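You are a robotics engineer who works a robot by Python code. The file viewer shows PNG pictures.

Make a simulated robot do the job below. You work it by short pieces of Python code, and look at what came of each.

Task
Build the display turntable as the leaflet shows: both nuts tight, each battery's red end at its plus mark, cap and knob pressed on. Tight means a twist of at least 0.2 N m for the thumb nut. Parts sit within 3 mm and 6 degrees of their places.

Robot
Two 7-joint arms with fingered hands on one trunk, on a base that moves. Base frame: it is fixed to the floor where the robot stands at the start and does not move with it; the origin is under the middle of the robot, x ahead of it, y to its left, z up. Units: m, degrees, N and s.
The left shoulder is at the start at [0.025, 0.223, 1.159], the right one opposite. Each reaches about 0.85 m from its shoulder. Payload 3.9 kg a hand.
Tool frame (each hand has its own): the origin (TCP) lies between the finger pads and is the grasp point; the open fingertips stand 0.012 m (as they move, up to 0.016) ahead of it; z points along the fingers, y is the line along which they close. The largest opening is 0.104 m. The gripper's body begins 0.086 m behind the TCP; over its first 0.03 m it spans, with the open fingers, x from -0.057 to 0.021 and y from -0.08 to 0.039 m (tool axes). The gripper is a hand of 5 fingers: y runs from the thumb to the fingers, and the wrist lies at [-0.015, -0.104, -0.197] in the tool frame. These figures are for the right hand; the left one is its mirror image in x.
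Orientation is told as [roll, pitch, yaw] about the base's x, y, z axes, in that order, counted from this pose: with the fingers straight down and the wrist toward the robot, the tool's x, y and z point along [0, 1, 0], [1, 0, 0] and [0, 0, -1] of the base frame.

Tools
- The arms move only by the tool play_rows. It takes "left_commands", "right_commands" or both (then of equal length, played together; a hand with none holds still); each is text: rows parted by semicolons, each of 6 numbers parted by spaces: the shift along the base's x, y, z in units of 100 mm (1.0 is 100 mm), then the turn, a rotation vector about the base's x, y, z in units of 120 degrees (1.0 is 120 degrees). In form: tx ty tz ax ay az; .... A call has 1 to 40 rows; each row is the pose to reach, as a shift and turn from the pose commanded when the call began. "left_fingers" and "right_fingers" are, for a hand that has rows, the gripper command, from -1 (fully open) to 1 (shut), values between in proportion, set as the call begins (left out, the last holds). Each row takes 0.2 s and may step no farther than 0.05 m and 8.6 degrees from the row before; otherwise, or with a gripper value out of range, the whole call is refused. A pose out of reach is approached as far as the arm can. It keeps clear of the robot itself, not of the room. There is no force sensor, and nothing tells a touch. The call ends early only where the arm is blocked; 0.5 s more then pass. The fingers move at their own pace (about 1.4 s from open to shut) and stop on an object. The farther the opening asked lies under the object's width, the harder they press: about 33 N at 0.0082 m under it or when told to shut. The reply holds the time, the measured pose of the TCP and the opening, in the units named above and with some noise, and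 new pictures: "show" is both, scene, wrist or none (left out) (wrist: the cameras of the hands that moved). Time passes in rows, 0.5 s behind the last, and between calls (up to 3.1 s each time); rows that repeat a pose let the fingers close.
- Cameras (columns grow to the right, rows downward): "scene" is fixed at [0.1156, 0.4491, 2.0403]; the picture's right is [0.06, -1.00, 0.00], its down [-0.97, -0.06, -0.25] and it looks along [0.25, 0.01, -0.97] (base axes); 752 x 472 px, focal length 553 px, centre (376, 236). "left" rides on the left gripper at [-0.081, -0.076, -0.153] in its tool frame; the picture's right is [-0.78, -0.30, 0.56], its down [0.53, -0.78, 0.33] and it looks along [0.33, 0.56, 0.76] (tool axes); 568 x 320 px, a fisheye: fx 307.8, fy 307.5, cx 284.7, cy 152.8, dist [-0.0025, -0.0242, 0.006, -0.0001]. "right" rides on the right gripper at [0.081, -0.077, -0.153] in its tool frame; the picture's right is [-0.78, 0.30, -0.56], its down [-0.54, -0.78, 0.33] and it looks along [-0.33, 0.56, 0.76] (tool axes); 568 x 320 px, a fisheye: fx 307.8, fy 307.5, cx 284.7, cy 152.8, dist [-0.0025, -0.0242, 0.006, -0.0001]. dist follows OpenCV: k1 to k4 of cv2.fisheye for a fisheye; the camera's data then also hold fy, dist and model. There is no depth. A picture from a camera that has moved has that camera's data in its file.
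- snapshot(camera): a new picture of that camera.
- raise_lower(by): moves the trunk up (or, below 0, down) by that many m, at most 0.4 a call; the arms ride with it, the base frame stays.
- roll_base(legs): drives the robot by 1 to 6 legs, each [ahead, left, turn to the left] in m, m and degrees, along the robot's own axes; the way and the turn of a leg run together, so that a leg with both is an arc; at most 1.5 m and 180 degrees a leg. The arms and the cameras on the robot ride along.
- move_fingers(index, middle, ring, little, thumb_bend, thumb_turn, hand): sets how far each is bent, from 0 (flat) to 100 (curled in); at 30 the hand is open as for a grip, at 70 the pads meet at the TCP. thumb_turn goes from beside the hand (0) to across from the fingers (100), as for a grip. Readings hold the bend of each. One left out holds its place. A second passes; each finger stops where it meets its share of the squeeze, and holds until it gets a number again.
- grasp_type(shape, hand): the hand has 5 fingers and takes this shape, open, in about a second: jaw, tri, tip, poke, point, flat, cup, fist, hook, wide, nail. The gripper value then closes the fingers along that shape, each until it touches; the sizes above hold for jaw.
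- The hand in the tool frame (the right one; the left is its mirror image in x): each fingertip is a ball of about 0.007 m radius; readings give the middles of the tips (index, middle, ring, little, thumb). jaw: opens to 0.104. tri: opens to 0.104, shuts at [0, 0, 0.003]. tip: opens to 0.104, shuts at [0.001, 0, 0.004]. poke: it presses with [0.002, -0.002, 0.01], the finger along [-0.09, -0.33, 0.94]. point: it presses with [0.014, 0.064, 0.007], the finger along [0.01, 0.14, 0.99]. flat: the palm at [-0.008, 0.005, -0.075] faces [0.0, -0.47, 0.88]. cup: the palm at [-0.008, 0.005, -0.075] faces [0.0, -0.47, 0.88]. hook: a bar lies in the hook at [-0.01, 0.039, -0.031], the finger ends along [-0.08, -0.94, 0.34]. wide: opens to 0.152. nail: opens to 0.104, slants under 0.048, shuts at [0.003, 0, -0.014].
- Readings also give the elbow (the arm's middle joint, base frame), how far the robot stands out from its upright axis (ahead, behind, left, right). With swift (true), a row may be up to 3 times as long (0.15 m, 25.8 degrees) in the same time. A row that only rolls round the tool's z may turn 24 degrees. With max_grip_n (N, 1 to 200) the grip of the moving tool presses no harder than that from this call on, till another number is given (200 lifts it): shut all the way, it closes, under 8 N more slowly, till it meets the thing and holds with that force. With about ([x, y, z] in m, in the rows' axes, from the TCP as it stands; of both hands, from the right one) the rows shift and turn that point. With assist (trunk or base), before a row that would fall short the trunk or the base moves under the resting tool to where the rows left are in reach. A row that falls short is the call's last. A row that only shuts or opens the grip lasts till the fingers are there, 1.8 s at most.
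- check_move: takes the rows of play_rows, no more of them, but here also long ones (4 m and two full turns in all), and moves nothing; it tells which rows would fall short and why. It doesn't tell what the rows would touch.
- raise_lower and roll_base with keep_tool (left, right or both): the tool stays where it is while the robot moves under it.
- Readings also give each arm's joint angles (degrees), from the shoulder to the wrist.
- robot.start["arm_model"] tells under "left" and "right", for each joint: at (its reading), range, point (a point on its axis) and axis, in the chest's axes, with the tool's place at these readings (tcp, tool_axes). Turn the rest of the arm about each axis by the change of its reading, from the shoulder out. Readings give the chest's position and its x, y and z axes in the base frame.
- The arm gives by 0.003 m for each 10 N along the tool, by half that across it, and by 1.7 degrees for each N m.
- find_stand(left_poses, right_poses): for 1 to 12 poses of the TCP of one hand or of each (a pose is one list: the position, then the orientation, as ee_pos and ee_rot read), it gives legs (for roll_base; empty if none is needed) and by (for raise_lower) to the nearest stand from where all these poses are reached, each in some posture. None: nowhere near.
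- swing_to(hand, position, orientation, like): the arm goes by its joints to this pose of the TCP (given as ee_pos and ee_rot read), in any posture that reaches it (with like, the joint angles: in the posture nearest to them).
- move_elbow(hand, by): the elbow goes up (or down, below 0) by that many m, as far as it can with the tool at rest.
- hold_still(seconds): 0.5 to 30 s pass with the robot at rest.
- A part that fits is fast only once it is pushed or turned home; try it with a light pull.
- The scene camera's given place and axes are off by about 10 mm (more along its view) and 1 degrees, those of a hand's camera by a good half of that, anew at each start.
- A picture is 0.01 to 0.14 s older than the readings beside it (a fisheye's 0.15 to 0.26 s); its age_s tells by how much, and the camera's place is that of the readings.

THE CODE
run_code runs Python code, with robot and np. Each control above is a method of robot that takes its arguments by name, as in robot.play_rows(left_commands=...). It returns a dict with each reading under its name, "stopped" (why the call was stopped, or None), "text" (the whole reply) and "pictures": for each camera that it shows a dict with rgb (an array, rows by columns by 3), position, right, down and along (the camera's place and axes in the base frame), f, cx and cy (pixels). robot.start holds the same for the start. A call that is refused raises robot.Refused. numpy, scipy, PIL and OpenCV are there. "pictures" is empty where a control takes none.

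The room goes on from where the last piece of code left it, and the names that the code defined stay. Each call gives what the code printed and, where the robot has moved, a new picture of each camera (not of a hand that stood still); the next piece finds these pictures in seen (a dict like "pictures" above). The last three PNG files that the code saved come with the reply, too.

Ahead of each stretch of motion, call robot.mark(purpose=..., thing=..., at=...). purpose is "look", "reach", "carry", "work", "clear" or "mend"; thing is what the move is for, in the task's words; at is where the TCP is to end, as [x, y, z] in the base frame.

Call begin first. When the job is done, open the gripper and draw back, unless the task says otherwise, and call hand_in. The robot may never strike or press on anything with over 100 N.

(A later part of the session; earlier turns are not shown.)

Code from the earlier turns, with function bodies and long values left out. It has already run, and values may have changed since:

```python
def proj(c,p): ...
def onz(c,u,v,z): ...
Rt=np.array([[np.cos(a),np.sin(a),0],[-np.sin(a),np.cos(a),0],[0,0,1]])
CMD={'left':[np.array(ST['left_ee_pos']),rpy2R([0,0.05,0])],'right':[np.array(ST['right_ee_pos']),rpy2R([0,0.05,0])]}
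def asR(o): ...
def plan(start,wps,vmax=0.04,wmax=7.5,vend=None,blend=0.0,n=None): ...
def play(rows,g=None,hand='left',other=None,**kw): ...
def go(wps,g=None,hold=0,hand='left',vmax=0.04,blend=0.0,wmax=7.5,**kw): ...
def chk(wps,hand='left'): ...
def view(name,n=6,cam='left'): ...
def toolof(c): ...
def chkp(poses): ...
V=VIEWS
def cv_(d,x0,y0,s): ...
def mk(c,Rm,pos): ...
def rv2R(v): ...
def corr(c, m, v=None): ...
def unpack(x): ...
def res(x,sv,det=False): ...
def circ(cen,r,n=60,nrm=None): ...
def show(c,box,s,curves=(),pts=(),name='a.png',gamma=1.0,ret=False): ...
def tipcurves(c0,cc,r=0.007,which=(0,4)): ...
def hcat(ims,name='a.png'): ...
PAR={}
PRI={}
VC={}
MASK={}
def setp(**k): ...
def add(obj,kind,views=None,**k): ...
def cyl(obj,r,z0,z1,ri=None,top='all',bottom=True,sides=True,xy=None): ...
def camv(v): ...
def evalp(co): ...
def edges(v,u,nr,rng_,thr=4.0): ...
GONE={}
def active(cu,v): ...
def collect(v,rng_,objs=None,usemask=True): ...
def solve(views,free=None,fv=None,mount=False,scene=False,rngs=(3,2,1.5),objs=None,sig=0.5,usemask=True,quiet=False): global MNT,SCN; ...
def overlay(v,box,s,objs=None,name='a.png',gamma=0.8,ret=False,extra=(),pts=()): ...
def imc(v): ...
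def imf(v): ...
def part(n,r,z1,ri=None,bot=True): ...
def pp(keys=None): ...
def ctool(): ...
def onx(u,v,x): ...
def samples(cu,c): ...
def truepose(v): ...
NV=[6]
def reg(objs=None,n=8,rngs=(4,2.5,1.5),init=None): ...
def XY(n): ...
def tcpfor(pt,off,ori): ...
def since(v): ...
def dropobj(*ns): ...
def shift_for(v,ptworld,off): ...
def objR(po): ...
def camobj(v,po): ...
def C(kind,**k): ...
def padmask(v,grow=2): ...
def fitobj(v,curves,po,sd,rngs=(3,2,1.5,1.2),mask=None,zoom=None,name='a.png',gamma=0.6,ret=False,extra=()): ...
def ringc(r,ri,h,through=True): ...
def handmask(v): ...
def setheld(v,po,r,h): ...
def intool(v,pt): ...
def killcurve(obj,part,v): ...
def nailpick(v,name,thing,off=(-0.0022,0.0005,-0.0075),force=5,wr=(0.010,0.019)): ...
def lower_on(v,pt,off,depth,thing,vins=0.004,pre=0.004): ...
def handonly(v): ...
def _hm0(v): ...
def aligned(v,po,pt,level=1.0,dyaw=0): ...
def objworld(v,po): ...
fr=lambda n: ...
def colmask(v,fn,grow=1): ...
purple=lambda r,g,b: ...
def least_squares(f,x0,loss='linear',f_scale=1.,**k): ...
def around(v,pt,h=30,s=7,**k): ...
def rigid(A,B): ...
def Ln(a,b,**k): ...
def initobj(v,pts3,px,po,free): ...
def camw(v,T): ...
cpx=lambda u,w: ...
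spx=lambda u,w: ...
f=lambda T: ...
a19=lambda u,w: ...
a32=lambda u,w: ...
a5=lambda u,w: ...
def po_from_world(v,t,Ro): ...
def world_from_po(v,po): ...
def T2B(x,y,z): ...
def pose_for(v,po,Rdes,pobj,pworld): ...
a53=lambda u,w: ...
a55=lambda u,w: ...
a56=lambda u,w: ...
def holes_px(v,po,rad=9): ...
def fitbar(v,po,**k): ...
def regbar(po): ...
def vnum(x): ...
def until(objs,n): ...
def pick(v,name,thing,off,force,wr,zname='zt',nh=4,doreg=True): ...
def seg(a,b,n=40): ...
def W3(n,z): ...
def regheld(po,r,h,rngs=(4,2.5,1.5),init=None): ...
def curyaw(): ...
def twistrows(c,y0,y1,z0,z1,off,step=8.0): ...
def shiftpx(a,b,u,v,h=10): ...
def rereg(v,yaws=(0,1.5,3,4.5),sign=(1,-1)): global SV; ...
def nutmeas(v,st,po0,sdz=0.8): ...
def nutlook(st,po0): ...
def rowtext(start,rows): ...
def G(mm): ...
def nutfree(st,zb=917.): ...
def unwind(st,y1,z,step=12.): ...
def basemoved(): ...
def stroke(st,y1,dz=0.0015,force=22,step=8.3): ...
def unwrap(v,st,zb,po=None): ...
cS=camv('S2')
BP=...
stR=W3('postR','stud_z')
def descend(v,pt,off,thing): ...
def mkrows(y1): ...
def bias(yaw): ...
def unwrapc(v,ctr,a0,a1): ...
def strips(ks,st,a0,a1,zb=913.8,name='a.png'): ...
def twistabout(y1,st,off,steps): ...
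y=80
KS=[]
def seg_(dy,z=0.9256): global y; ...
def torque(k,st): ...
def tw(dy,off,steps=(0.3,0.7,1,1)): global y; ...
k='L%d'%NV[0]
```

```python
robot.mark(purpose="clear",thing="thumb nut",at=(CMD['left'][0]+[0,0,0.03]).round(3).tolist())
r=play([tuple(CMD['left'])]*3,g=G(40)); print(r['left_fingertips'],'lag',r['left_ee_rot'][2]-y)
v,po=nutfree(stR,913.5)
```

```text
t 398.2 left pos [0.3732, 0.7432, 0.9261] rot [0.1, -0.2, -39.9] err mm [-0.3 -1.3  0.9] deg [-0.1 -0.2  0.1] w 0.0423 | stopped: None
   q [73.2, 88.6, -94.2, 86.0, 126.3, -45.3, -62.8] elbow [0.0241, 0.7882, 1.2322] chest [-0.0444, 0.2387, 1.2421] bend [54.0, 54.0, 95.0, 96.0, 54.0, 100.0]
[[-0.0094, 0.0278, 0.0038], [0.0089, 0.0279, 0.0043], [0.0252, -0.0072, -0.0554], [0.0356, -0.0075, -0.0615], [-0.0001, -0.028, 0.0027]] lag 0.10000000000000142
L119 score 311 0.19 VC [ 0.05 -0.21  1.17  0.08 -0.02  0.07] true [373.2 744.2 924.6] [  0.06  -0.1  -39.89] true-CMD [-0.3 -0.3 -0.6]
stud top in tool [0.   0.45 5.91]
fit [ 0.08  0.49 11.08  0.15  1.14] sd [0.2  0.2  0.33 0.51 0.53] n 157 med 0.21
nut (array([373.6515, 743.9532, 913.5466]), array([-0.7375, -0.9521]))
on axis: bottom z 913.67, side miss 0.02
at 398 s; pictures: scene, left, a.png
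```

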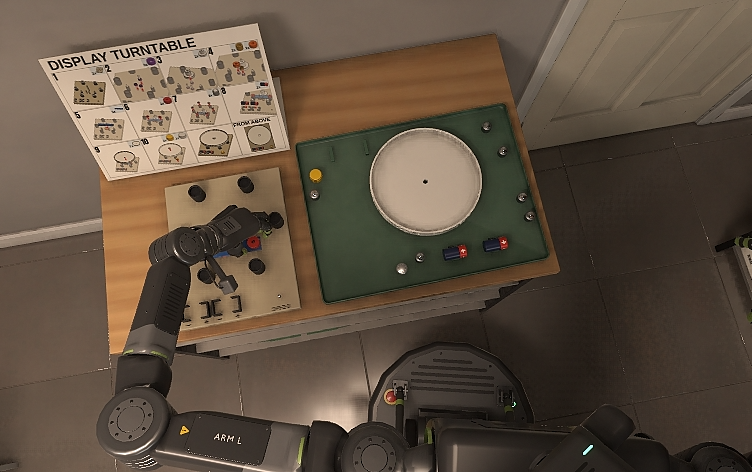

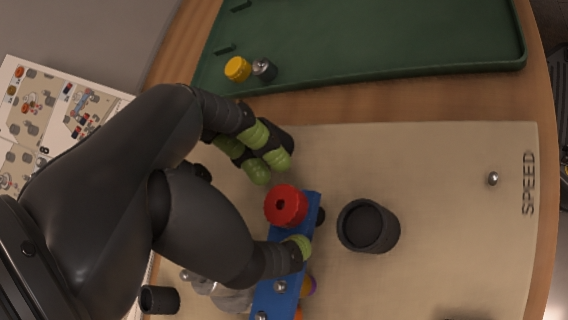

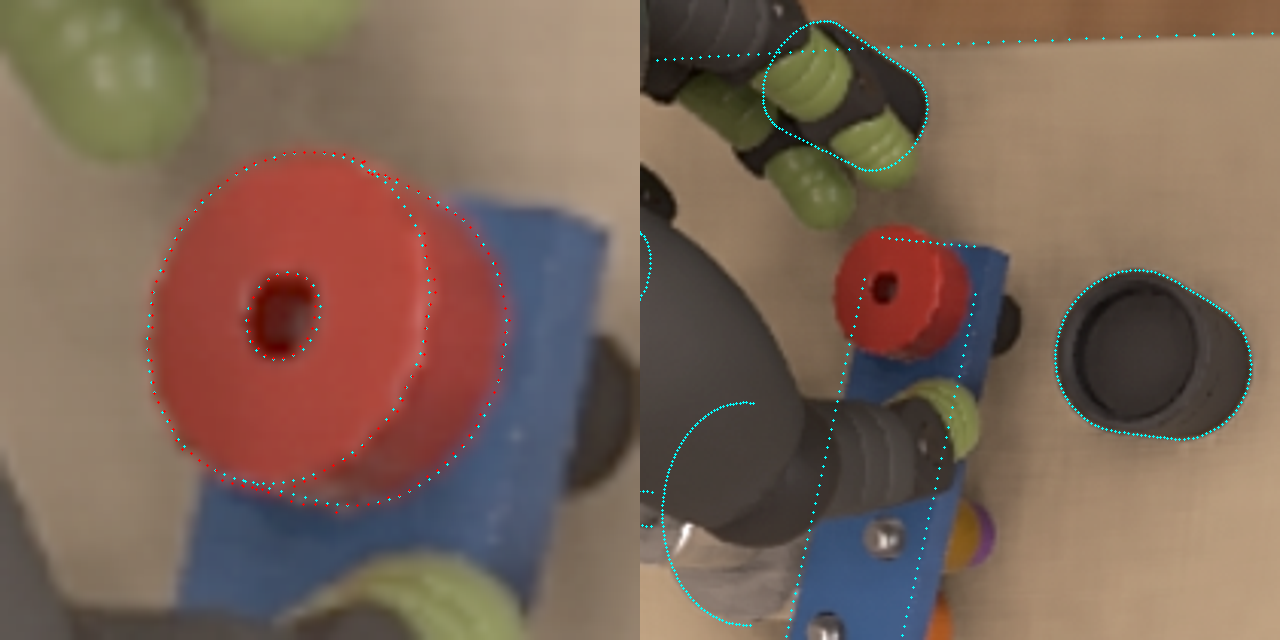

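```python
robot.mark(purpose="work",thing="thumb nut",at=[round(stR[0],3),round(stR[1],3),0.925])
p1=CMD['left'][0]+[0,0,0.0005]-asR(y)@np.array([0.001,0,0])
r=play([(p1,asR(y))]*3,g=1,max_grip_n=24); print(r['left_fingertips'])
OFF=np.array([1.0,0.45,0.])
k=tw(16,(4.5,0.45,0))
hcat([show(V[k_],(245,165,325,245),6,ret=True,gamma=0.6) for k_ in ['L119',k]])
```

```text
t 399.3 left pos [0.3734, 0.7431, 0.9266] rot [0.2, -0.2, -39.9] err mm [ 0.5 -0.7  0.9] deg [ 0.  -0.3  0.1] w 0.0181 | stopped: None
   q [73.3, 88.7, -94.2, 86.3, 126.2, -45.2, -62.5] elbow [0.0241, 0.7882, 1.2322] chest [-0.0442, 0.2385, 1.2422] bend [63.0, 63.0, 95.0, 96.0, 61.0, 100.0]
[[-0.0093, 0.0146, 0.0047], [0.0088, 0.0163, 0.0043], [0.0252, -0.0072, -0.0554], [0.0356, -0.0075, -0.0615], [0.0009, -0.0202, 0.0026]]
t 400.6 left pos [0.3721, 0.7427, 0.9262] rot [0.0, -0.3, -55.5] err mm [2.2 0.6 0.5] deg [-0.2 -0.2  0.5] w 0.0138 | stopped: None
   q [72.7, 84.5, -92.4, 78.7, 131.6, -57.4, -79.8] elbow [0.0439, 0.7857, 1.2261] chest [-0.0437, 0.2389, 1.2424] bend [67.0, 65.0, 100.0, 100.0, 63.0, 100.0]
L120 score 262 0.15 VC [ 2.66  0.75 -0.5   0.    0.01  0.1 ] true [372.4 743.3 925. ] [ -0.08  -0.03 -55.57] true-CMD [ 2.5  1.2 -0.7]
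nut in tool [1.3 0.2 6.3]
L120 err [2.2 0.6 0.5] rot [-0.25 -0.17  0.5 ] F [-15.  -4.] cw torque 0.3 = 0.29 + 0.0 | tips [[-0.0088, 0.0121, 0.0035], [0.0103, 0.0129, 0.0037], [-0.0043, -0.016, 0.0029]]
at 401 s; pictures: scene, left, a.png
```

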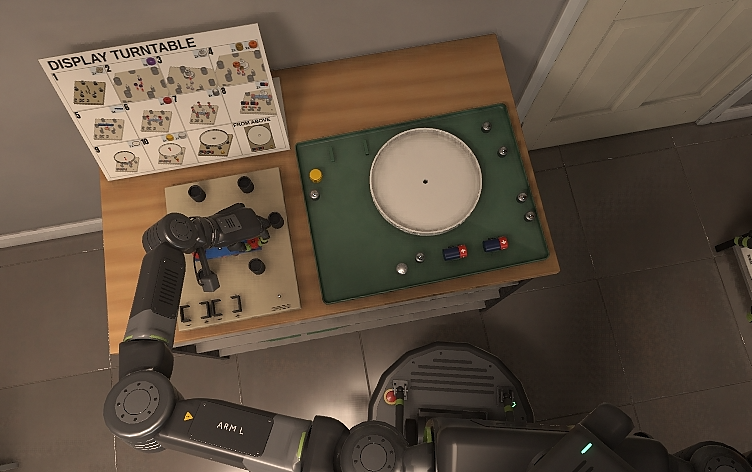

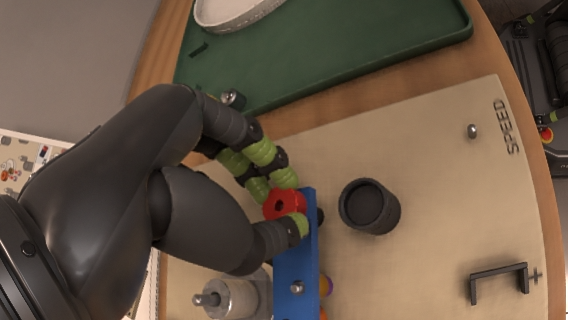

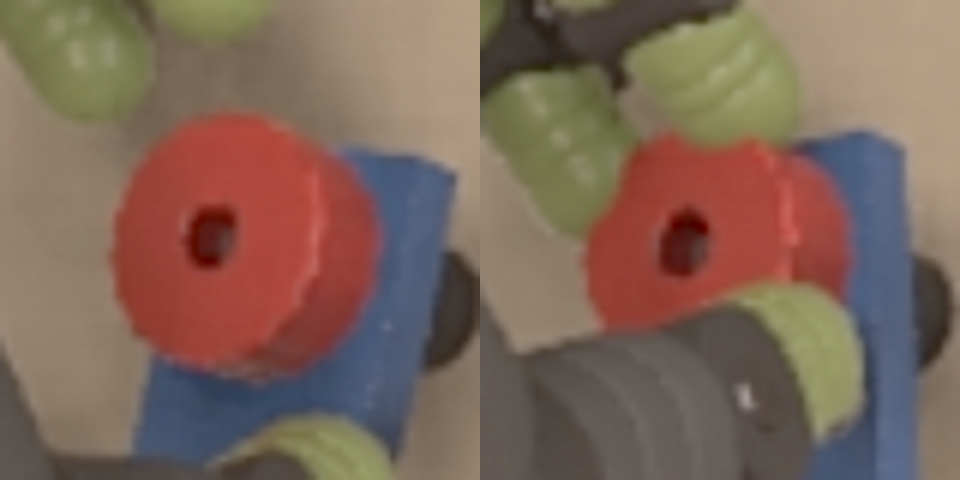

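```python
k=tw(10,(6.5,0.45,0),steps=(0.4,0.8,1,1))
hcat([show(V[k_],(245,165,325,245),6,ret=True,gamma=0.6) for k_ in KS[-2:]])
```

```text
t 401.7 left pos [0.3711, 0.7422, 0.9268] rot [0.5, -0.4, -65.3] err mm [3.3 0.2 1.1] deg [-0.2 -0.6  0.7] w 0.0136 | stopped: None
   q [72.3, 82.0, -91.2, 74.4, 132.8, -64.7, -89.2] elbow [0.0562, 0.7846, 1.219] chest [-0.043, 0.2402, 1.2422] bend [67.0, 65.0, 100.0, 100.0, 63.0, 100.0]
L121 score 326 0.17 VC [-0.16  0.01 -0.81  0.39  0.17  0.2 ] true [371.2 743.  925.2] [  0.39   0.06 -65.23] true-CMD [ 3.4  1.  -0.5]
nut in tool [2.5 0.2 6.5]
L121 err [3.3 0.2 1.1] rot [-0.16 -0.62  0.7 ] F [-22.  -1.] cw torque 0.43 = 0.41 + 0.02 | tips [[-0.0095, 0.0124, 0.0026], [0.0105, 0.0142, 0.0039], [-0.0041, -0.0152, 0.0024]]
at 402 s; pictures: scene, left, a.png
```

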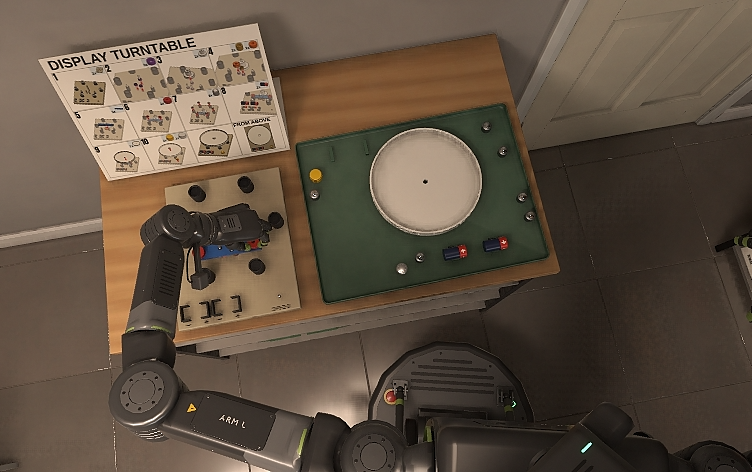

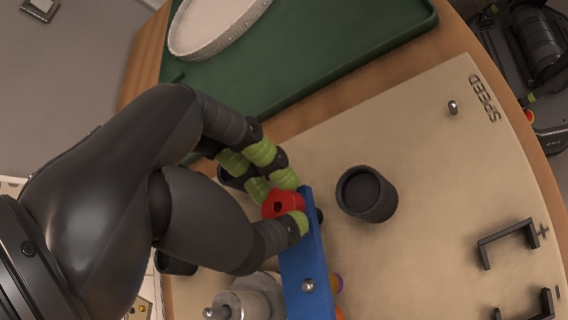

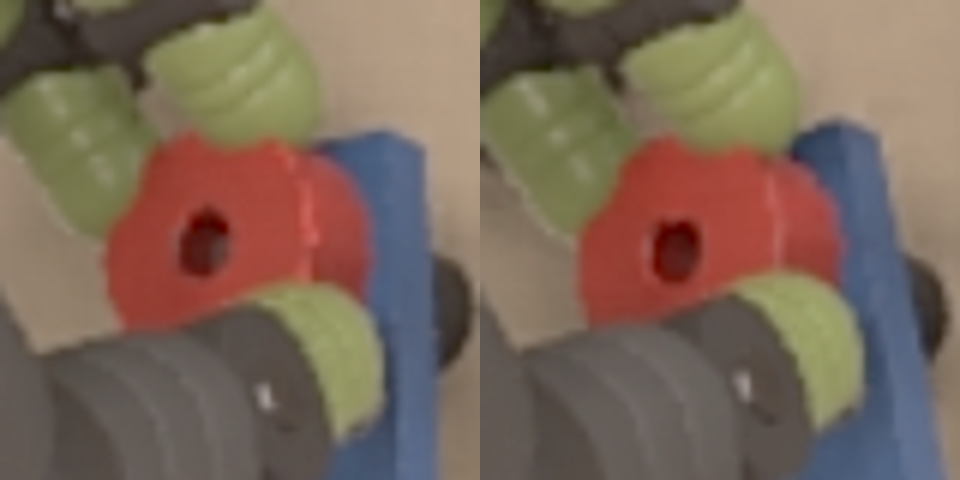

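```python
def crop(v,pt,h=24,s=7,g=0.55,curves=()):
    u=proj(camv(v),pt); return show(camv(v),(u[0]-h,u[1]-h,u[0]+h,u[1]+h),s,curves=curves,gamma=g,ret=True)
B0={k:onz(cS,*BP[k],0.884) for k in BP}
def best_views(pt,n=4,since_=0,maxd=0.3):
    out=[]
    for k in V:
        if k[0]!='L' or k not in VC or vnum(k)<since_: continue
        c=camv(k); d=pt-c['position']
        if d@c['along']<0.05: continue
        u=proj(c,pt)
        if not(20<u[0]<548 and 20<u[1]<300): continue
        if handonly(k)[int(u[1])-8:int(u[1])+8,int(u[0])-8:int(u[0])+8].any(): continue
        if np.linalg.norm(d)<maxd: out.append((round(float(np.linalg.norm(d)),3),k,round(float(np.degrees(np.arccos(-d[2]/np.linalg.norm(d)))))))
    return sorted(out)
for k in ['ballL','ball5','ball4','ball3','ball2','ball1','cap','batL','batR']: print(k,best_views(B0[k]-[0,0,0.01],maxd=0.33)[:14])
```

```text
ballL [(0.189, 'L19', 42), (0.247, 'L110', 37), (0.266, 'L111', 42), (0.267, 'L13', 41), (0.267, 'L31', 23), (0.268, 'L12', 41), (0.277, 'L113', 45), (0.279, 'L112', 45), (0.281, 'L11', 38), (0.297, 'L114', 49), (0.304, 'L5', 38), (0.305, 'L115', 50), (0.311, 'L49', 43), (0.312, 'L116', 51)]
ball5 [(0.226, 'L65', 42), (0.244, 'L26', 48), (0.259, 'L25', 43), (0.308, 'L48', 43), (0.308, 'L49', 43)]
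ball4 [(0.152, 'L90', 16), (0.153, 'L91', 16), (0.155, 'L89', 16), (0.179, 'L88', 12)]
ball3 [(0.155, 'L90', 19), (0.157, 'L91', 20), (0.158, 'L89', 19), (0.182, 'L88', 16)]
ball2 [(0.232, 'L88', 41)]
ball1 []
cap [(0.182, 'L66', 36), (0.199, 'L65', 32), (0.212, 'L50', 29), (0.217, 'L26', 41), (0.234, 'L25', 37), (0.28, 'L48', 36), (0.28, 'L49', 36)]
batL []
batR []
at 402 s; pictures: none, as the robot has not moved
```

```python
bp=lambda k:B0[k]-[0,0,0.009]
hcat([crop('L19',bp('ballL'),26,6),crop('L65',bp('ball5'),26,6),crop('L115',bp('ballL'),26,6),crop('L89',bp('ball3'),32,5)],'a.png')
hcat([crop('L119',W3('cupFR',905),40,5),crop('L72',W3('cupFL',905),40,5),crop('L65',bp('cap'),30,6.6)],'b.png')
```

```text
at 402 s; pictures: a.png, b.png
```

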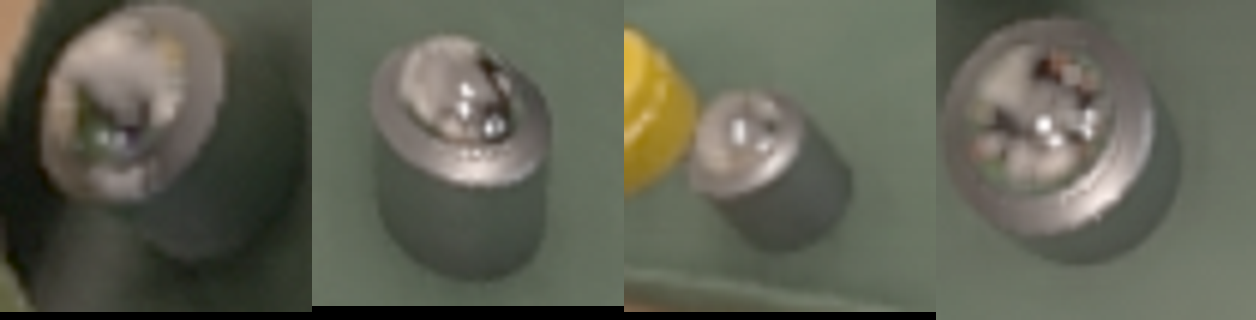

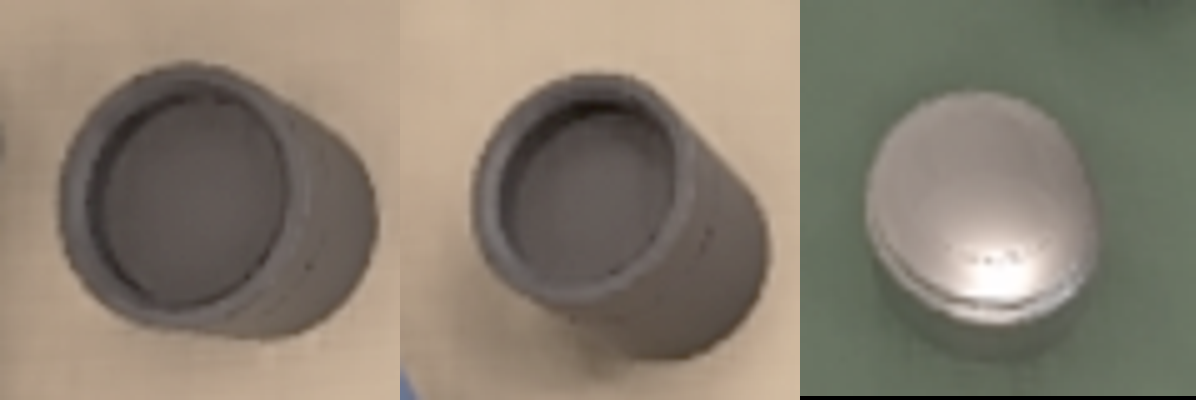

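```python
BALLS=['ballL','ball5','ball4','ball3','ball2','ball1']
setp(bu_r=10.8,bu_z=882.0)
for k in BALLS:
    p=onz(cS,*BP[k],0.885); setp(**{k+'_x':p[0]*1000,k+'_y':p[1]*1000}); PRI[k+'_x']=(p[0]*1000,3.); PRI[k+'_y']=(p[1]*1000,3.)
def ballcurves(n):
    x,y_=n+'_x',n+'_y'
    add(n,'circle',x=x,y=y_,z='bu_z',r='bu_r',part='near',w=0.8)
    add(n,'circle',x=x,y=y_,z='bu_z',r='bu_r',part='far',w=0.4)
    add(n,'circle',x=x,y=y_,z='zt',r='bu_r',part='near',w=0.7,views=since('L0'))
    add(n,'sides',x=x,y=y_,r='bu_r',z0='zt',z1='bu_z',w=0.7,views=since('L0'))
dropobj(*BALLS)
for k in BALLS: ballcurves(k)
def bshow(lst,name='a.png',h=24,s=6):
    hcat([around(v_,W3(n,874),h,s,objs=[n],gamma=0.55) for v_,n in lst],name)
L1=[('L19','ballL'),('L115','ballL'),('L65','ball5'),('L88','ball2')]; L2=[('L88','ball3'),('L88','ball4'),('L89','ball3'),('L89','ball4')]
bshow(L1); bshow(L2,'b.png',h=30,s=5)
```

```text
at 402 s; pictures: a.png, b.png
```

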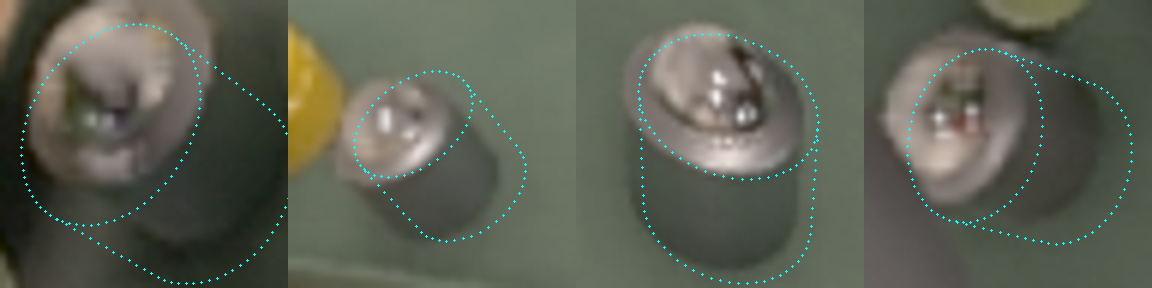

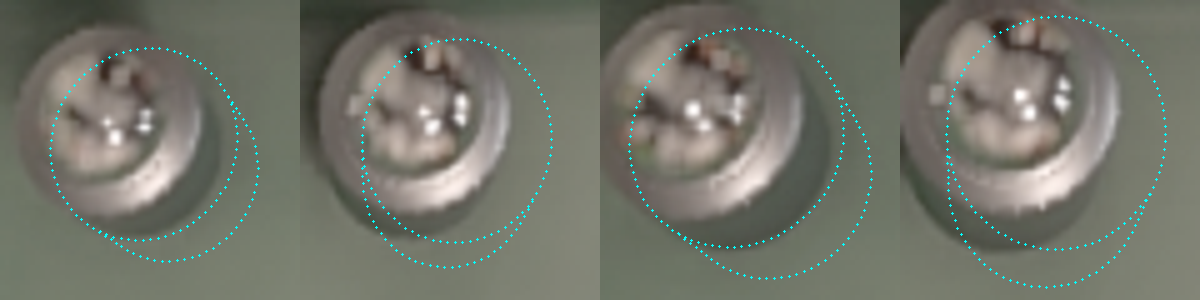

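```python
def from_crop(v_,n,px,h,s,z=882.):
    u=proj(camv(v_),W3(n,874)); x0,y0=int(u[0]-h),int(u[1]-h)
    return onz(camv(v_),x0+px[0]/s-.5,y0+px[1]/s-.5,z/1000)
new={'ballL':from_crop('L19','ballL',(120,88),24,6),'ball5':from_crop('L65','ball5',(136,102),24,6),'ball2':from_crop('L88','ball2',(91,118),24,6),'ball3':from_crop('L88','ball3',(108,120),30,5),'ball4':from_crop('L88','ball4',(114,113),30,5)}
for k,p in new.items():
    print(k,(p[:2]-XY(k))*1000); setp(**{k+'_x':p[0]*1000,k+'_y':p[1]*1000}); PRI[k+'_x']=(p[0]*1000,3.); PRI[k+'_y']=(p[1]*1000,3.)
vs=['L19','L110','L111','L113','L115','L119','L31','L65','L25','L26','L88','L89']
sd=solve(vs,free=lambda n:n.startswith('ball') or n.startswith('bu_'),fv=[],rngs=(3,2,1.5,1.2),objs=BALLS[:5])
print({k:(round(PAR[k],2),round(float(x),2)) for k,x in sd.items()})
bshow(L1); bshow(L2,'b.png',h=30,s=5)
```

```text
ballL [3.6119 1.2405]
ball5 [1.2777 1.5749]
ball2 [ 3.8629 -0.9167]
ball3 [ 4.8346 -1.3668]
ball4 [ 5.5694 -1.5479]
{'L19': (102, 0.38), 'L110': (92, 0.22), 'L111': (84, 0.2), 'L113': (81, 0.18), 'L115': (78, 0.18), 'L119': (63, 0.15), 'L31': (73, 0.18), 'L65': (168, 0.21), 'L25': (91, 0.21), 'L26': (99, 0.24), 'L88': (267, 0.24), 'L89': (270, 0.2)}
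{'ball2_x': (np.float64(627.57), 0.15), 'ball2_y': (np.float64(210.88), 0.14), 'ball3_x': (np.float64(520.05), 0.05), 'ball3_y': (np.float64(168.62), 0.05), 'ball4_x': (np.float64(477.32), 0.04), 'ball4_y': (np.float64(152.1), 0.05), 'ball5_x': (np.float64(370.3), 0.08), 'ball5_y': (np.float64(390.31), 0.07), 'ballL_x': (np.float64(501.37), 0.06), 'ballL_y': (np.float64(631.19), 0.05), 'bu_r': (np.float64(10.9), 0.02), 'bu_z': (np.float64(881.18), 0.07)}
at 402 s; pictures: a.png, b.png
```

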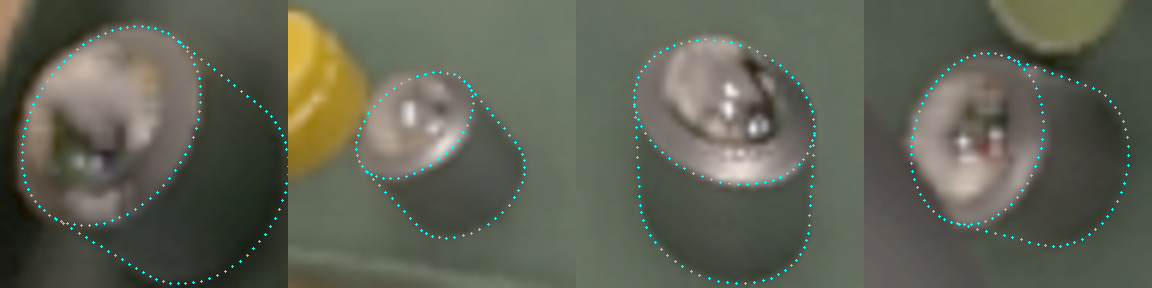

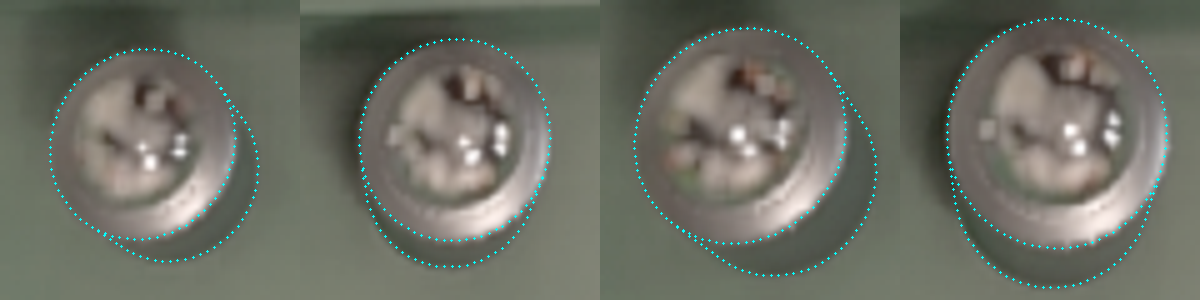

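```python
setp(ball1_x=687.9,ball1_y=248.0); PRI['ball1_x']=(687.9,2.5); PRI['ball1_y']=(248,2.5)
CUPS=['cupBL','cupBR','cupR','cupFR','cupFL','cupL']
def cupov(v_,n,ri=11.5,zt_=912.0,zf=907.3,h=34,s=9):
    cs=[(circ(W3(n,zt_),ri/1000),(255,255,0)),(circ(W3(n,zf),ri/1000),(255,0,0)),(circ(W3(n,'cup_z'),0.0146),(0,255,255))]
    return crop(v_,W3(n,910),h,s,0.45,cs)
hcat([cupov('L72','cupFL'),cupov('L108','cupFR')],'a.png'); hcat([cupov('L119','cupFR'),cupov('L69','cupBL')],'b.png')
```

```text
at 402 s; pictures: a.png, b.png
```

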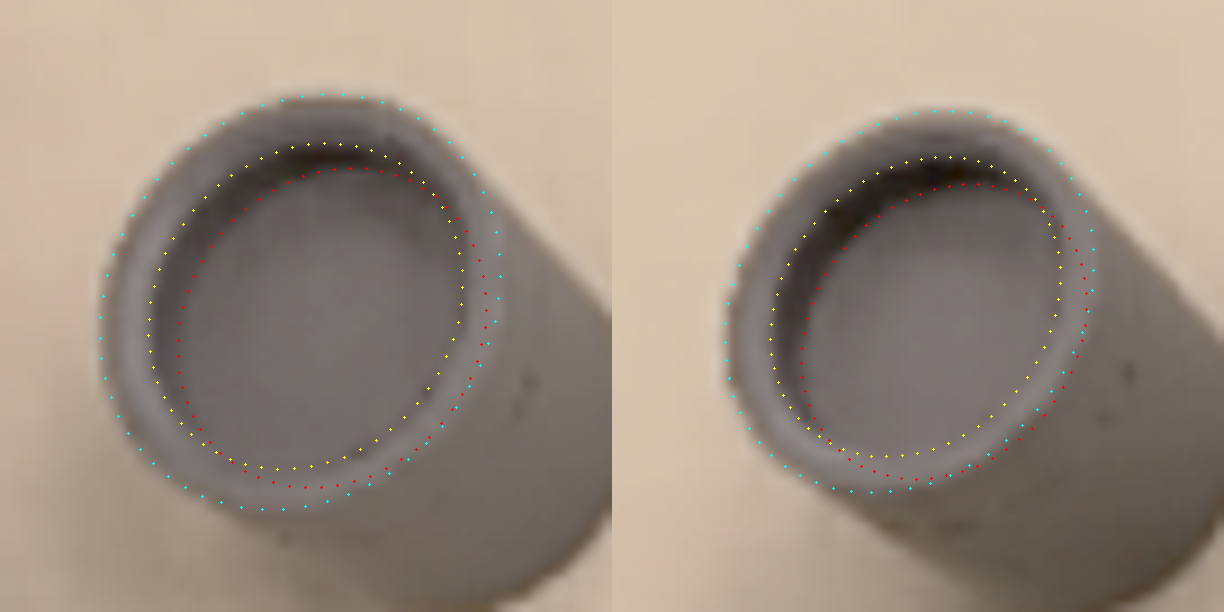

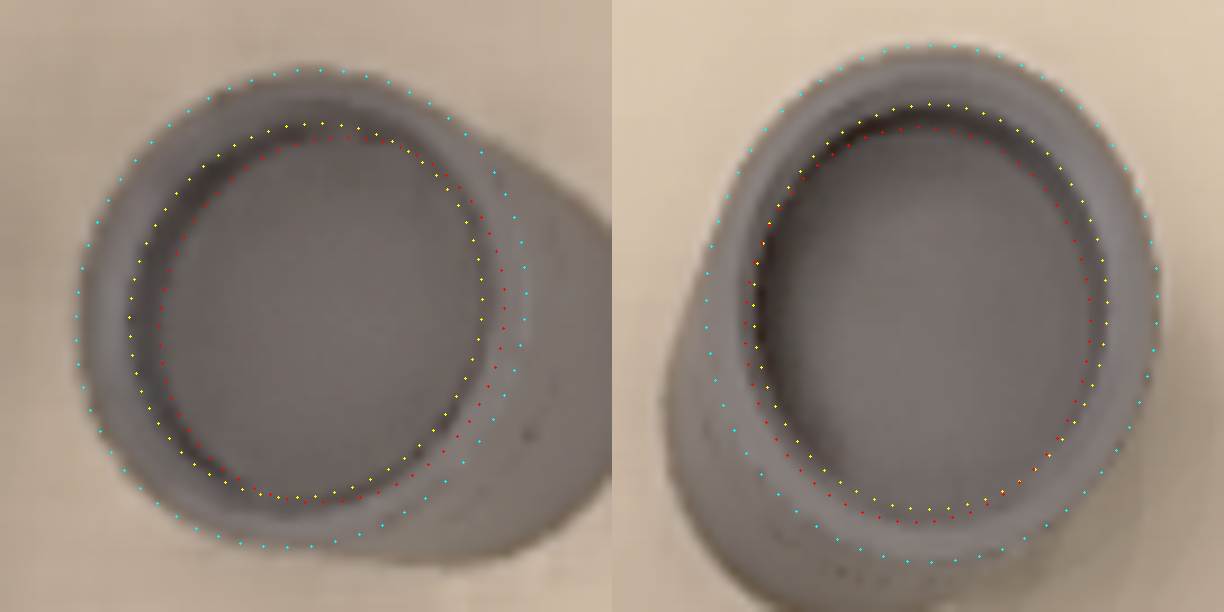

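```python
setp(cup_fz=907.0)
c=camv('L89')
for u,w in [(395,137),(485,133),(330,141),(550,132)]:
    print((Rt@onz(c,u,w,0.876)*1000).round(1))
for k in BALLS: print(k,(Rt@W3(k,'zt')*1000).round(1))
def TL(Y,z): return seg(T2B(430,Y,z),T2B(640,Y,z),80)
show(c,(300,110,560,220),5,curves=[(TL(19,876),(255,255,0)),(TL(19,864),(255,0,0)),(TL(16,876),(0,255,255))],gamma=0.5)
for k,ys in {'ballL':(2,),'ball5':(-35,-20,-10,0),'ball4':(5,13,21),'ball3':(0,13,21),'ball2':(-30,0),'ball1':(-50,-35,-20,0)}.items():
    for yy in ys: print(k,yy,chkp([([0.45,0.55,0.96],-20),([*XY(k),0.905],yy),([*XY(k),0.880],yy)])[:130])
```

```text
[547.4  20.3 876. ]
[499.3  19.3 876. ]
[586.4  21.6 876. ]
[463.4  19.2 876. ]
ballL [635.4 496.  863.9]
ball5 [451.5 292.6 863.9]
ball4 [499.7  35.9 863.9]
ball3 [545.1  42.  863.9]
ball2 [659.5  57.9 863.9]
ball1 [726.9  79.8 863.9]
ballL 2 every row is in reach
ball5 -35 every row is in reach
ball5 -20 every row is in reach
ball5 -10 every row is in reach
ball5 0 every row is in reach
ball4 5 every row is in reach
ball4 13 every row is in reach
ball4 21 every row is in reach
ball3 0 every row is in reach
ball3 13 every row is in reach
ball3 21 every row is in reach
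ball2 -30 every row is in reach
ball2 0 every row is in reach
ball1 -50 left hand would fall short: row 2, 3 (row 2: the arm is stretched; short by 0.038 m and 3.0 degrees; the last pose is in reach wit
ball1 -35 left hand would fall short: row 2, 3 (row 2: the arm is stretched; short by 0.019 m and 1.0 degrees; the last pose is in reach wit
ball1 -20 left hand would fall short: row 2, 3 (row 2: the arm is stretched; short by 0.008 m and 0.0 degrees; the last pose is in reach wit
ball1 0 left hand would fall short: row 2, 3 (row 2: the arm is stretched; short by 0.006 m and 0.0 degrees; the last pose is in reach wit
at 402 s; pictures: scene, a.png
```

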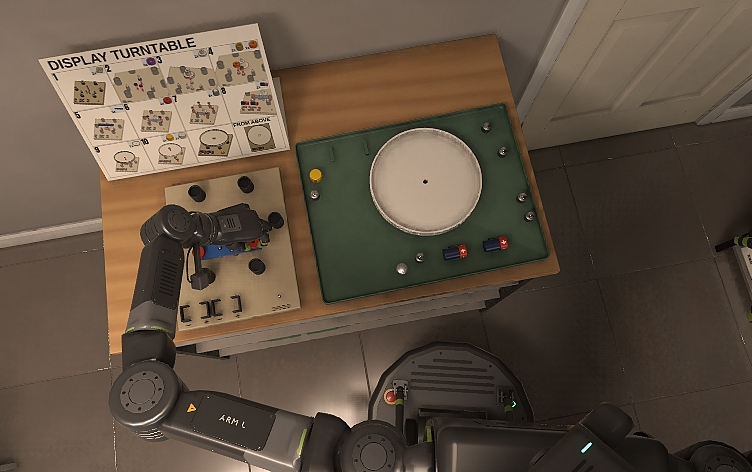

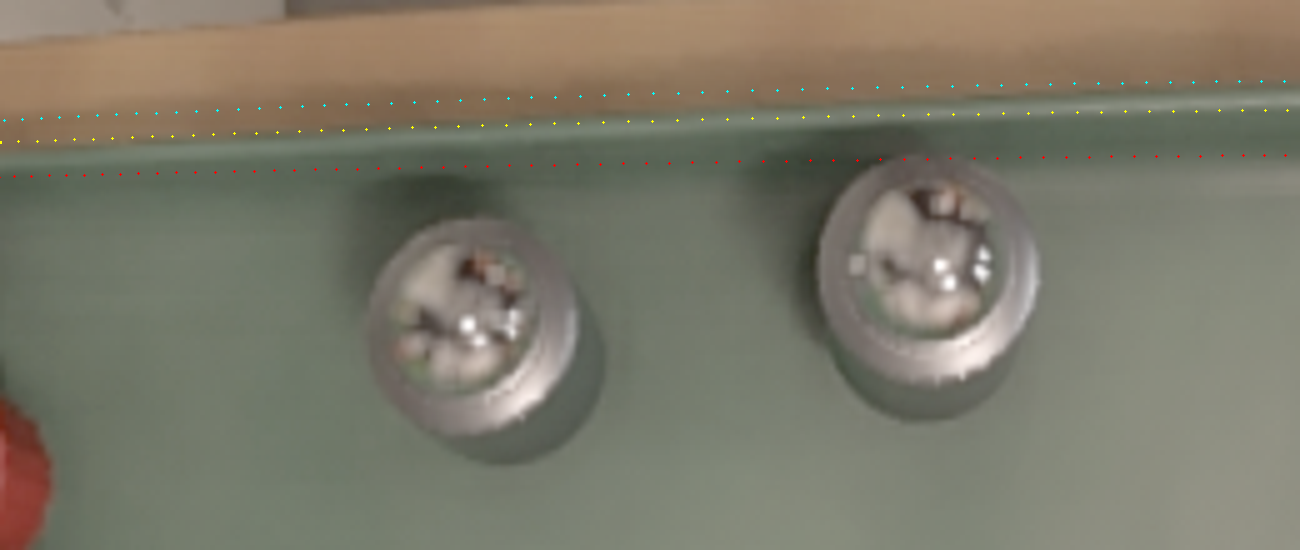

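```python
def checked(rows):
    t=robot.check_move(left_commands=rowtext(CMD['left'],rows))['text'].split('\n')[0]; assert t.startswith('every row'),t
    return rows
def ballview(n,name='a.png'):
    v=reg(init=None); e=intool(v,W3(n,'zt')); print(n,'in tool',e.round(2))
    hcat([overlay(v,(120,40,480,320),2.2,ret=True),around(v,W3(n,874),30,616/60,objs=[n],gamma=0.55)],name); return v
p0=CMD['left'][0].copy(); R0=CMD['left'][1]; pc=p0+R0@np.array([0.005,0,0])
robot.mark(purpose="clear",thing="thumb nut",at=(pc+[0,0,0.03]).round(3).tolist())
r=play([(p0+(pc-p0)*u,R0) for u in (0.3,0.7,1)],g=G(30))
Pn=XY('ballL')
wps=[(pc+[0,0,0.03],None,0.015),([0.46,0.665,0.955],-15),([Pn[0],Pn[1],0.93],2),([Pn[0],Pn[1],0.907],2,0.012)]
rows=plan(CMD['left'],wps); rows+=[rows[-1]]
robot.mark(purpose="reach",thing="ball unit",at=[round(Pn[0],3),round(Pn[1],3),0.88])
r=play(checked(rows)); print(r['left_fingertips'])
v=ballview('ballL')
```

```text
t 402.7 left pos [0.3722, 0.7445, 0.9262] rot [0.1, -0.3, -65.8] err mm [-0.1  0.4  0.5] deg [-0.2 -0.2  0.2] w 0.0289 | stopped: None
   q [72.4, 81.0, -91.0, 72.9, 132.6, -65.9, -89.6] elbow [0.0613, 0.7794, 1.2185] chest [-0.0444, 0.2397, 1.242] bend [59.0, 59.0, 99.0, 100.0, 58.0, 100.0]
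t 406.5 left pos [0.501, 0.6289, 0.9072] rot [0.0, -0.1, 2.1] err mm [-0.4 -2.3  0.2] deg [ 0.  -0.1  0.1] w 0.0311 | stopped: None
   q [77.9, 67.6, -98.3, 94.3, 55.9, -40.8, 46.5] elbow [0.136, 0.7546, 1.2084] chest [-0.0426, 0.2381, 1.2411] bend [59.0, 59.0, 95.0, 96.0, 58.0, 100.0]
[[-0.0086, 0.0222, 0.0044], [0.009, 0.0228, 0.0034], [0.0249, -0.0074, -0.0552], [0.0349, -0.007, -0.0624], [0.0, -0.0235, 0.0026]]
{'L122': (273, 0.13)}
L122 VC [ 0.58  0.41  1.17  0.04 -0.02  0.09] true [500.8 628.8 906.9] [-0.11 -0.01  2.08] true-CMD [-0.6 -2.4 -0.1]
ballL in tool [ 2.46  0.64 43.02]
at 407 s; pictures: scene, left, a.png
```

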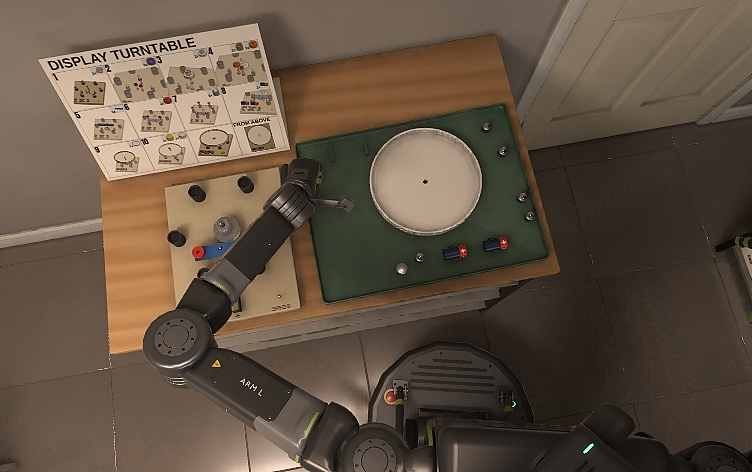

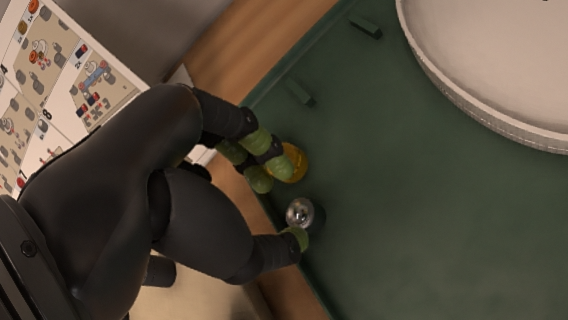

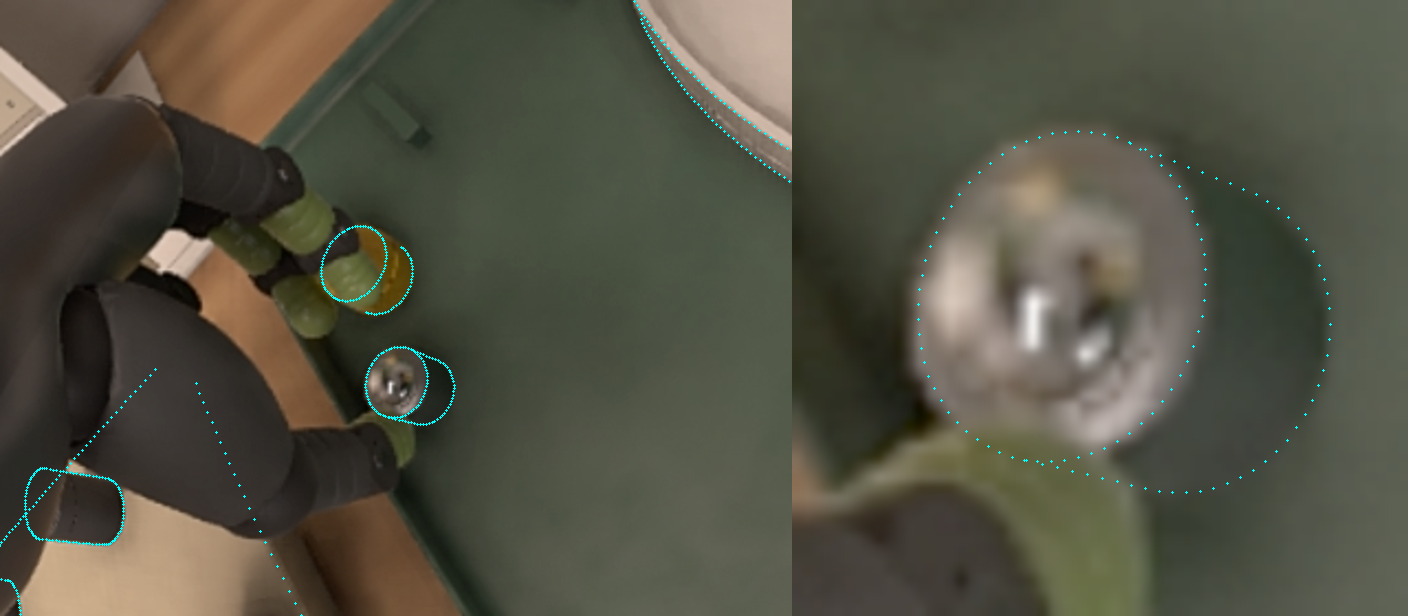

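```python
BU=[C('circle',z=17.3,r=10.9,part='near',w=.8),C('circle',z=17.3,r=10.9,part='far',w=.5),C('circle',z=0,r=10.9,part='near'),C('sides',r=10.9,z0=0,z1=17.3)]
ZG=16.3
def ballpick(v,n,off=(0,0.8),force=11):
    pt=W3(n,'zt'); d=shift_for(v,pt,np.array([*off,ZG])/1000); print('shift',d); d[:2]*=0.85
    p0=CMD['left'][0].copy()
    r=go([(p0+[d[0],d[1],d[2]*0.3],None,0.01),(p0+d,None,0.008)])
    v=reg(init=VC[v]); e=intool(v,pt); print('in tool',e.round(2))
    if not(abs(e[0])<2.2 and abs(e[1])<3 and ZG-2<e[2]<ZG+2.5):
        around(v,pt,40,8).save('a.png'); raise RuntimeError('off')
    dz=np.clip(e[2]-ZG-0.5,-1,1.5) if abs(e[2]-ZG-0.5)>0.8 else 0
    p1=CMD['left'][0]-[0,0,dz/1000]
    r=play([(p1,CMD['left'][1])]*3,g=1,max_grip_n=force); print(r['left_fingertips'])
    GONE[n]=len(V)
    v='L%d'%NV[0]; NV[0]+=1; view(v,8); VC[v]=np.zeros(6)
    po,im=fitobj(v,BU,[e[0]*0.5,0.3,e[2]-dz-0.3,0,0],[1.5,1.5,0.7,2,2],mask=handonly(v),zoom=((245,165,325,245),8),ret=True,gamma=0.55); im.save('a.png')
    assert 0.011<r['left_gripper_width']<0.021
    return v,po
v,poB=ballpick(v,'ballL',off=(0,1.5))
```

```text
shift [-0.0009  0.0024 -0.0267]
t 407.8 left pos [0.4989, 0.6315, 0.8817] rot [-0.1, -0.4, 2.3] err mm [-1.7 -1.7  1.4] deg [-0.1 -0.4  0.3] w 0.0311 | stopped: None
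   q [74.6, 66.5, -98.5, 92.2, 53.0, -37.7, 48.5] elbow [0.1369, 0.7543, 1.1992] chest [-0.043, 0.238, 1.2411] bend [59.0, 59.0, 95.0, 96.0, 58.0, 100.0]
{'L123': (258, 0.14)}
L123 VC [ 0.14 -0.17  1.03  0.03 -0.02 -0.03] true [499.3 631.  881.3] [-0.01 -0.17  2.14] true-CMD [-1.3 -2.2  1. ]
in tool [ 0.13  2.04 17.37]
t 410.3 left pos [0.4993, 0.6316, 0.8806] rot [-0.2, -0.3, 2.2] err mm [-1.3 -1.6  0.3] deg [-0.2 -0.3  0.2] w 0.015 | stopped: None
   q [74.4, 66.5, -98.5, 92.2, 53.0, -37.6, 48.5] elbow [0.1369, 0.7543, 1.1992] chest [-0.0426, 0.2381, 1.2411] bend [65.0, 66.0, 100.0, 100.0, 63.0, 100.0]
[[-0.0091, 0.013, 0.0041], [0.0081, 0.0128, 0.0042], [0.0256, -0.0064, -0.0641], [0.0363, -0.0069, -0.0691], [-0.0002, -0.0158, 0.003]]
fit [ 0.49  0.71 16.29  0.23  0.09] sd [0.28 0.37 0.54 0.78 0.47] n 62 med 0.24
at 410 s; pictures: scene, left, a.png
```

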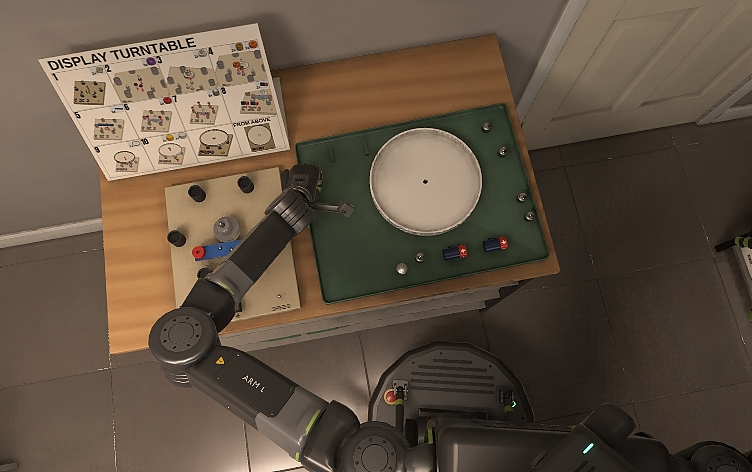

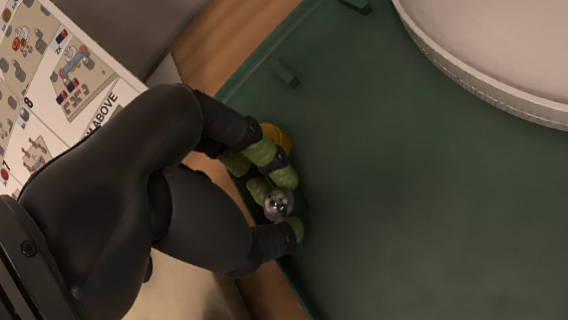

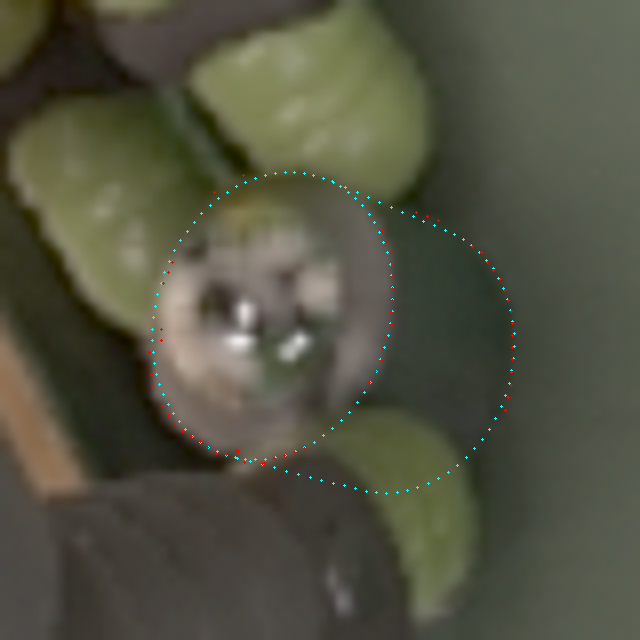

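```python
def ballcarry(cup,yaw,via,po):
    p0=CMD['left'][0].copy()
    pe=np.array([*XY(cup),(913.3+7+po[2])/1000])-asR(yaw)@np.array([po[0],po[1],0])/1000-np.array([-0.0004,-0.0006,0])
    wps=[(p0+[0,0,0.032],None,0.02)]+via+[(pe+[0,0,0.022],yaw),(pe,yaw,0.011)]
    rows=plan(CMD['left'],wps,vmax=0.045); rows+=[rows[-1]]
    robot.mark(purpose="carry",thing="ball unit",at=[*XY(cup).round(3).tolist(),0.925])
    r=play(checked(rows)); print(r['left_fingertips']); assert r['left_gripper_width']>0.010
    return balllook(cup,po)
def balllook(cup,po,sdz=0.6):
    v='L%d'%NV[0]; NV[0]+=1; view(v,8); VC[v]=np.zeros(6)
    po2,im=fitobj(v,BU,po,[1.2,1.2,sdz,2,2],mask=handonly(v),zoom=((245,165,335,255),7),ret=True,gamma=0.55,rngs=(2.5,2,1.5,1.2))
    setheld(v,po2,10.9,24); MASK[v]=handmask(v)|handonly(v); solve([v],free=[],rngs=(4,2.5,1.5))
    p,R=truepose(v); w=objworld(v,po2); print(v,'true-CMD',((p-CMD['left'][0])*1000).round(1),'unit - cup',(w[0]-W3(cup,'cup_fz')*1000).round(2),'tilt',w[1].round(1))
    hcat([im,overlay(v,(140,40,520,320),630/280,ret=True)]); return v,po2
v,poB=ballcarry('cupL',10,[([0.475,0.70,0.975],4),([0.41,0.85,0.985],8)],poB)
```

```text
t 414.2 left pos [0.3754, 0.9134, 0.9381] rot [-0.2, -0.1, 10.3] err mm [-2.2 -3.4  1.5] deg [-0.2 -0.1  0.3] w 0.0151 | stopped: None
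   q [73.8, 90.7, -94.2, 71.1, 108.7, -34.5, -18.0] elbow [0.0116, 0.7902, 1.2365] chest [-0.0443, 0.239, 1.2419] bend [66.0, 66.0, 100.0, 100.0, 63.0, 100.0]
[[-0.0091, 0.013, 0.0041], [0.0087, 0.0133, 0.0036], [0.0247, -0.0033, -0.0648], [0.0359, -0.0064, -0.0694], [0.0008, -0.0156, 0.0026]]
fit [ 0.52  0.81 16.47  2.2  -2.94] sd [0.2  0.22 0.42 0.4  0.48] n 87 med 0.23
{'L125': (609, 0.18)}
L125 true-CMD [-2.1 -2.1  1.2] unit - cup [-1.66 -1.5  14.37] tilt [1.6 3.5]
at 414 s; pictures: scene, left, a.png
```

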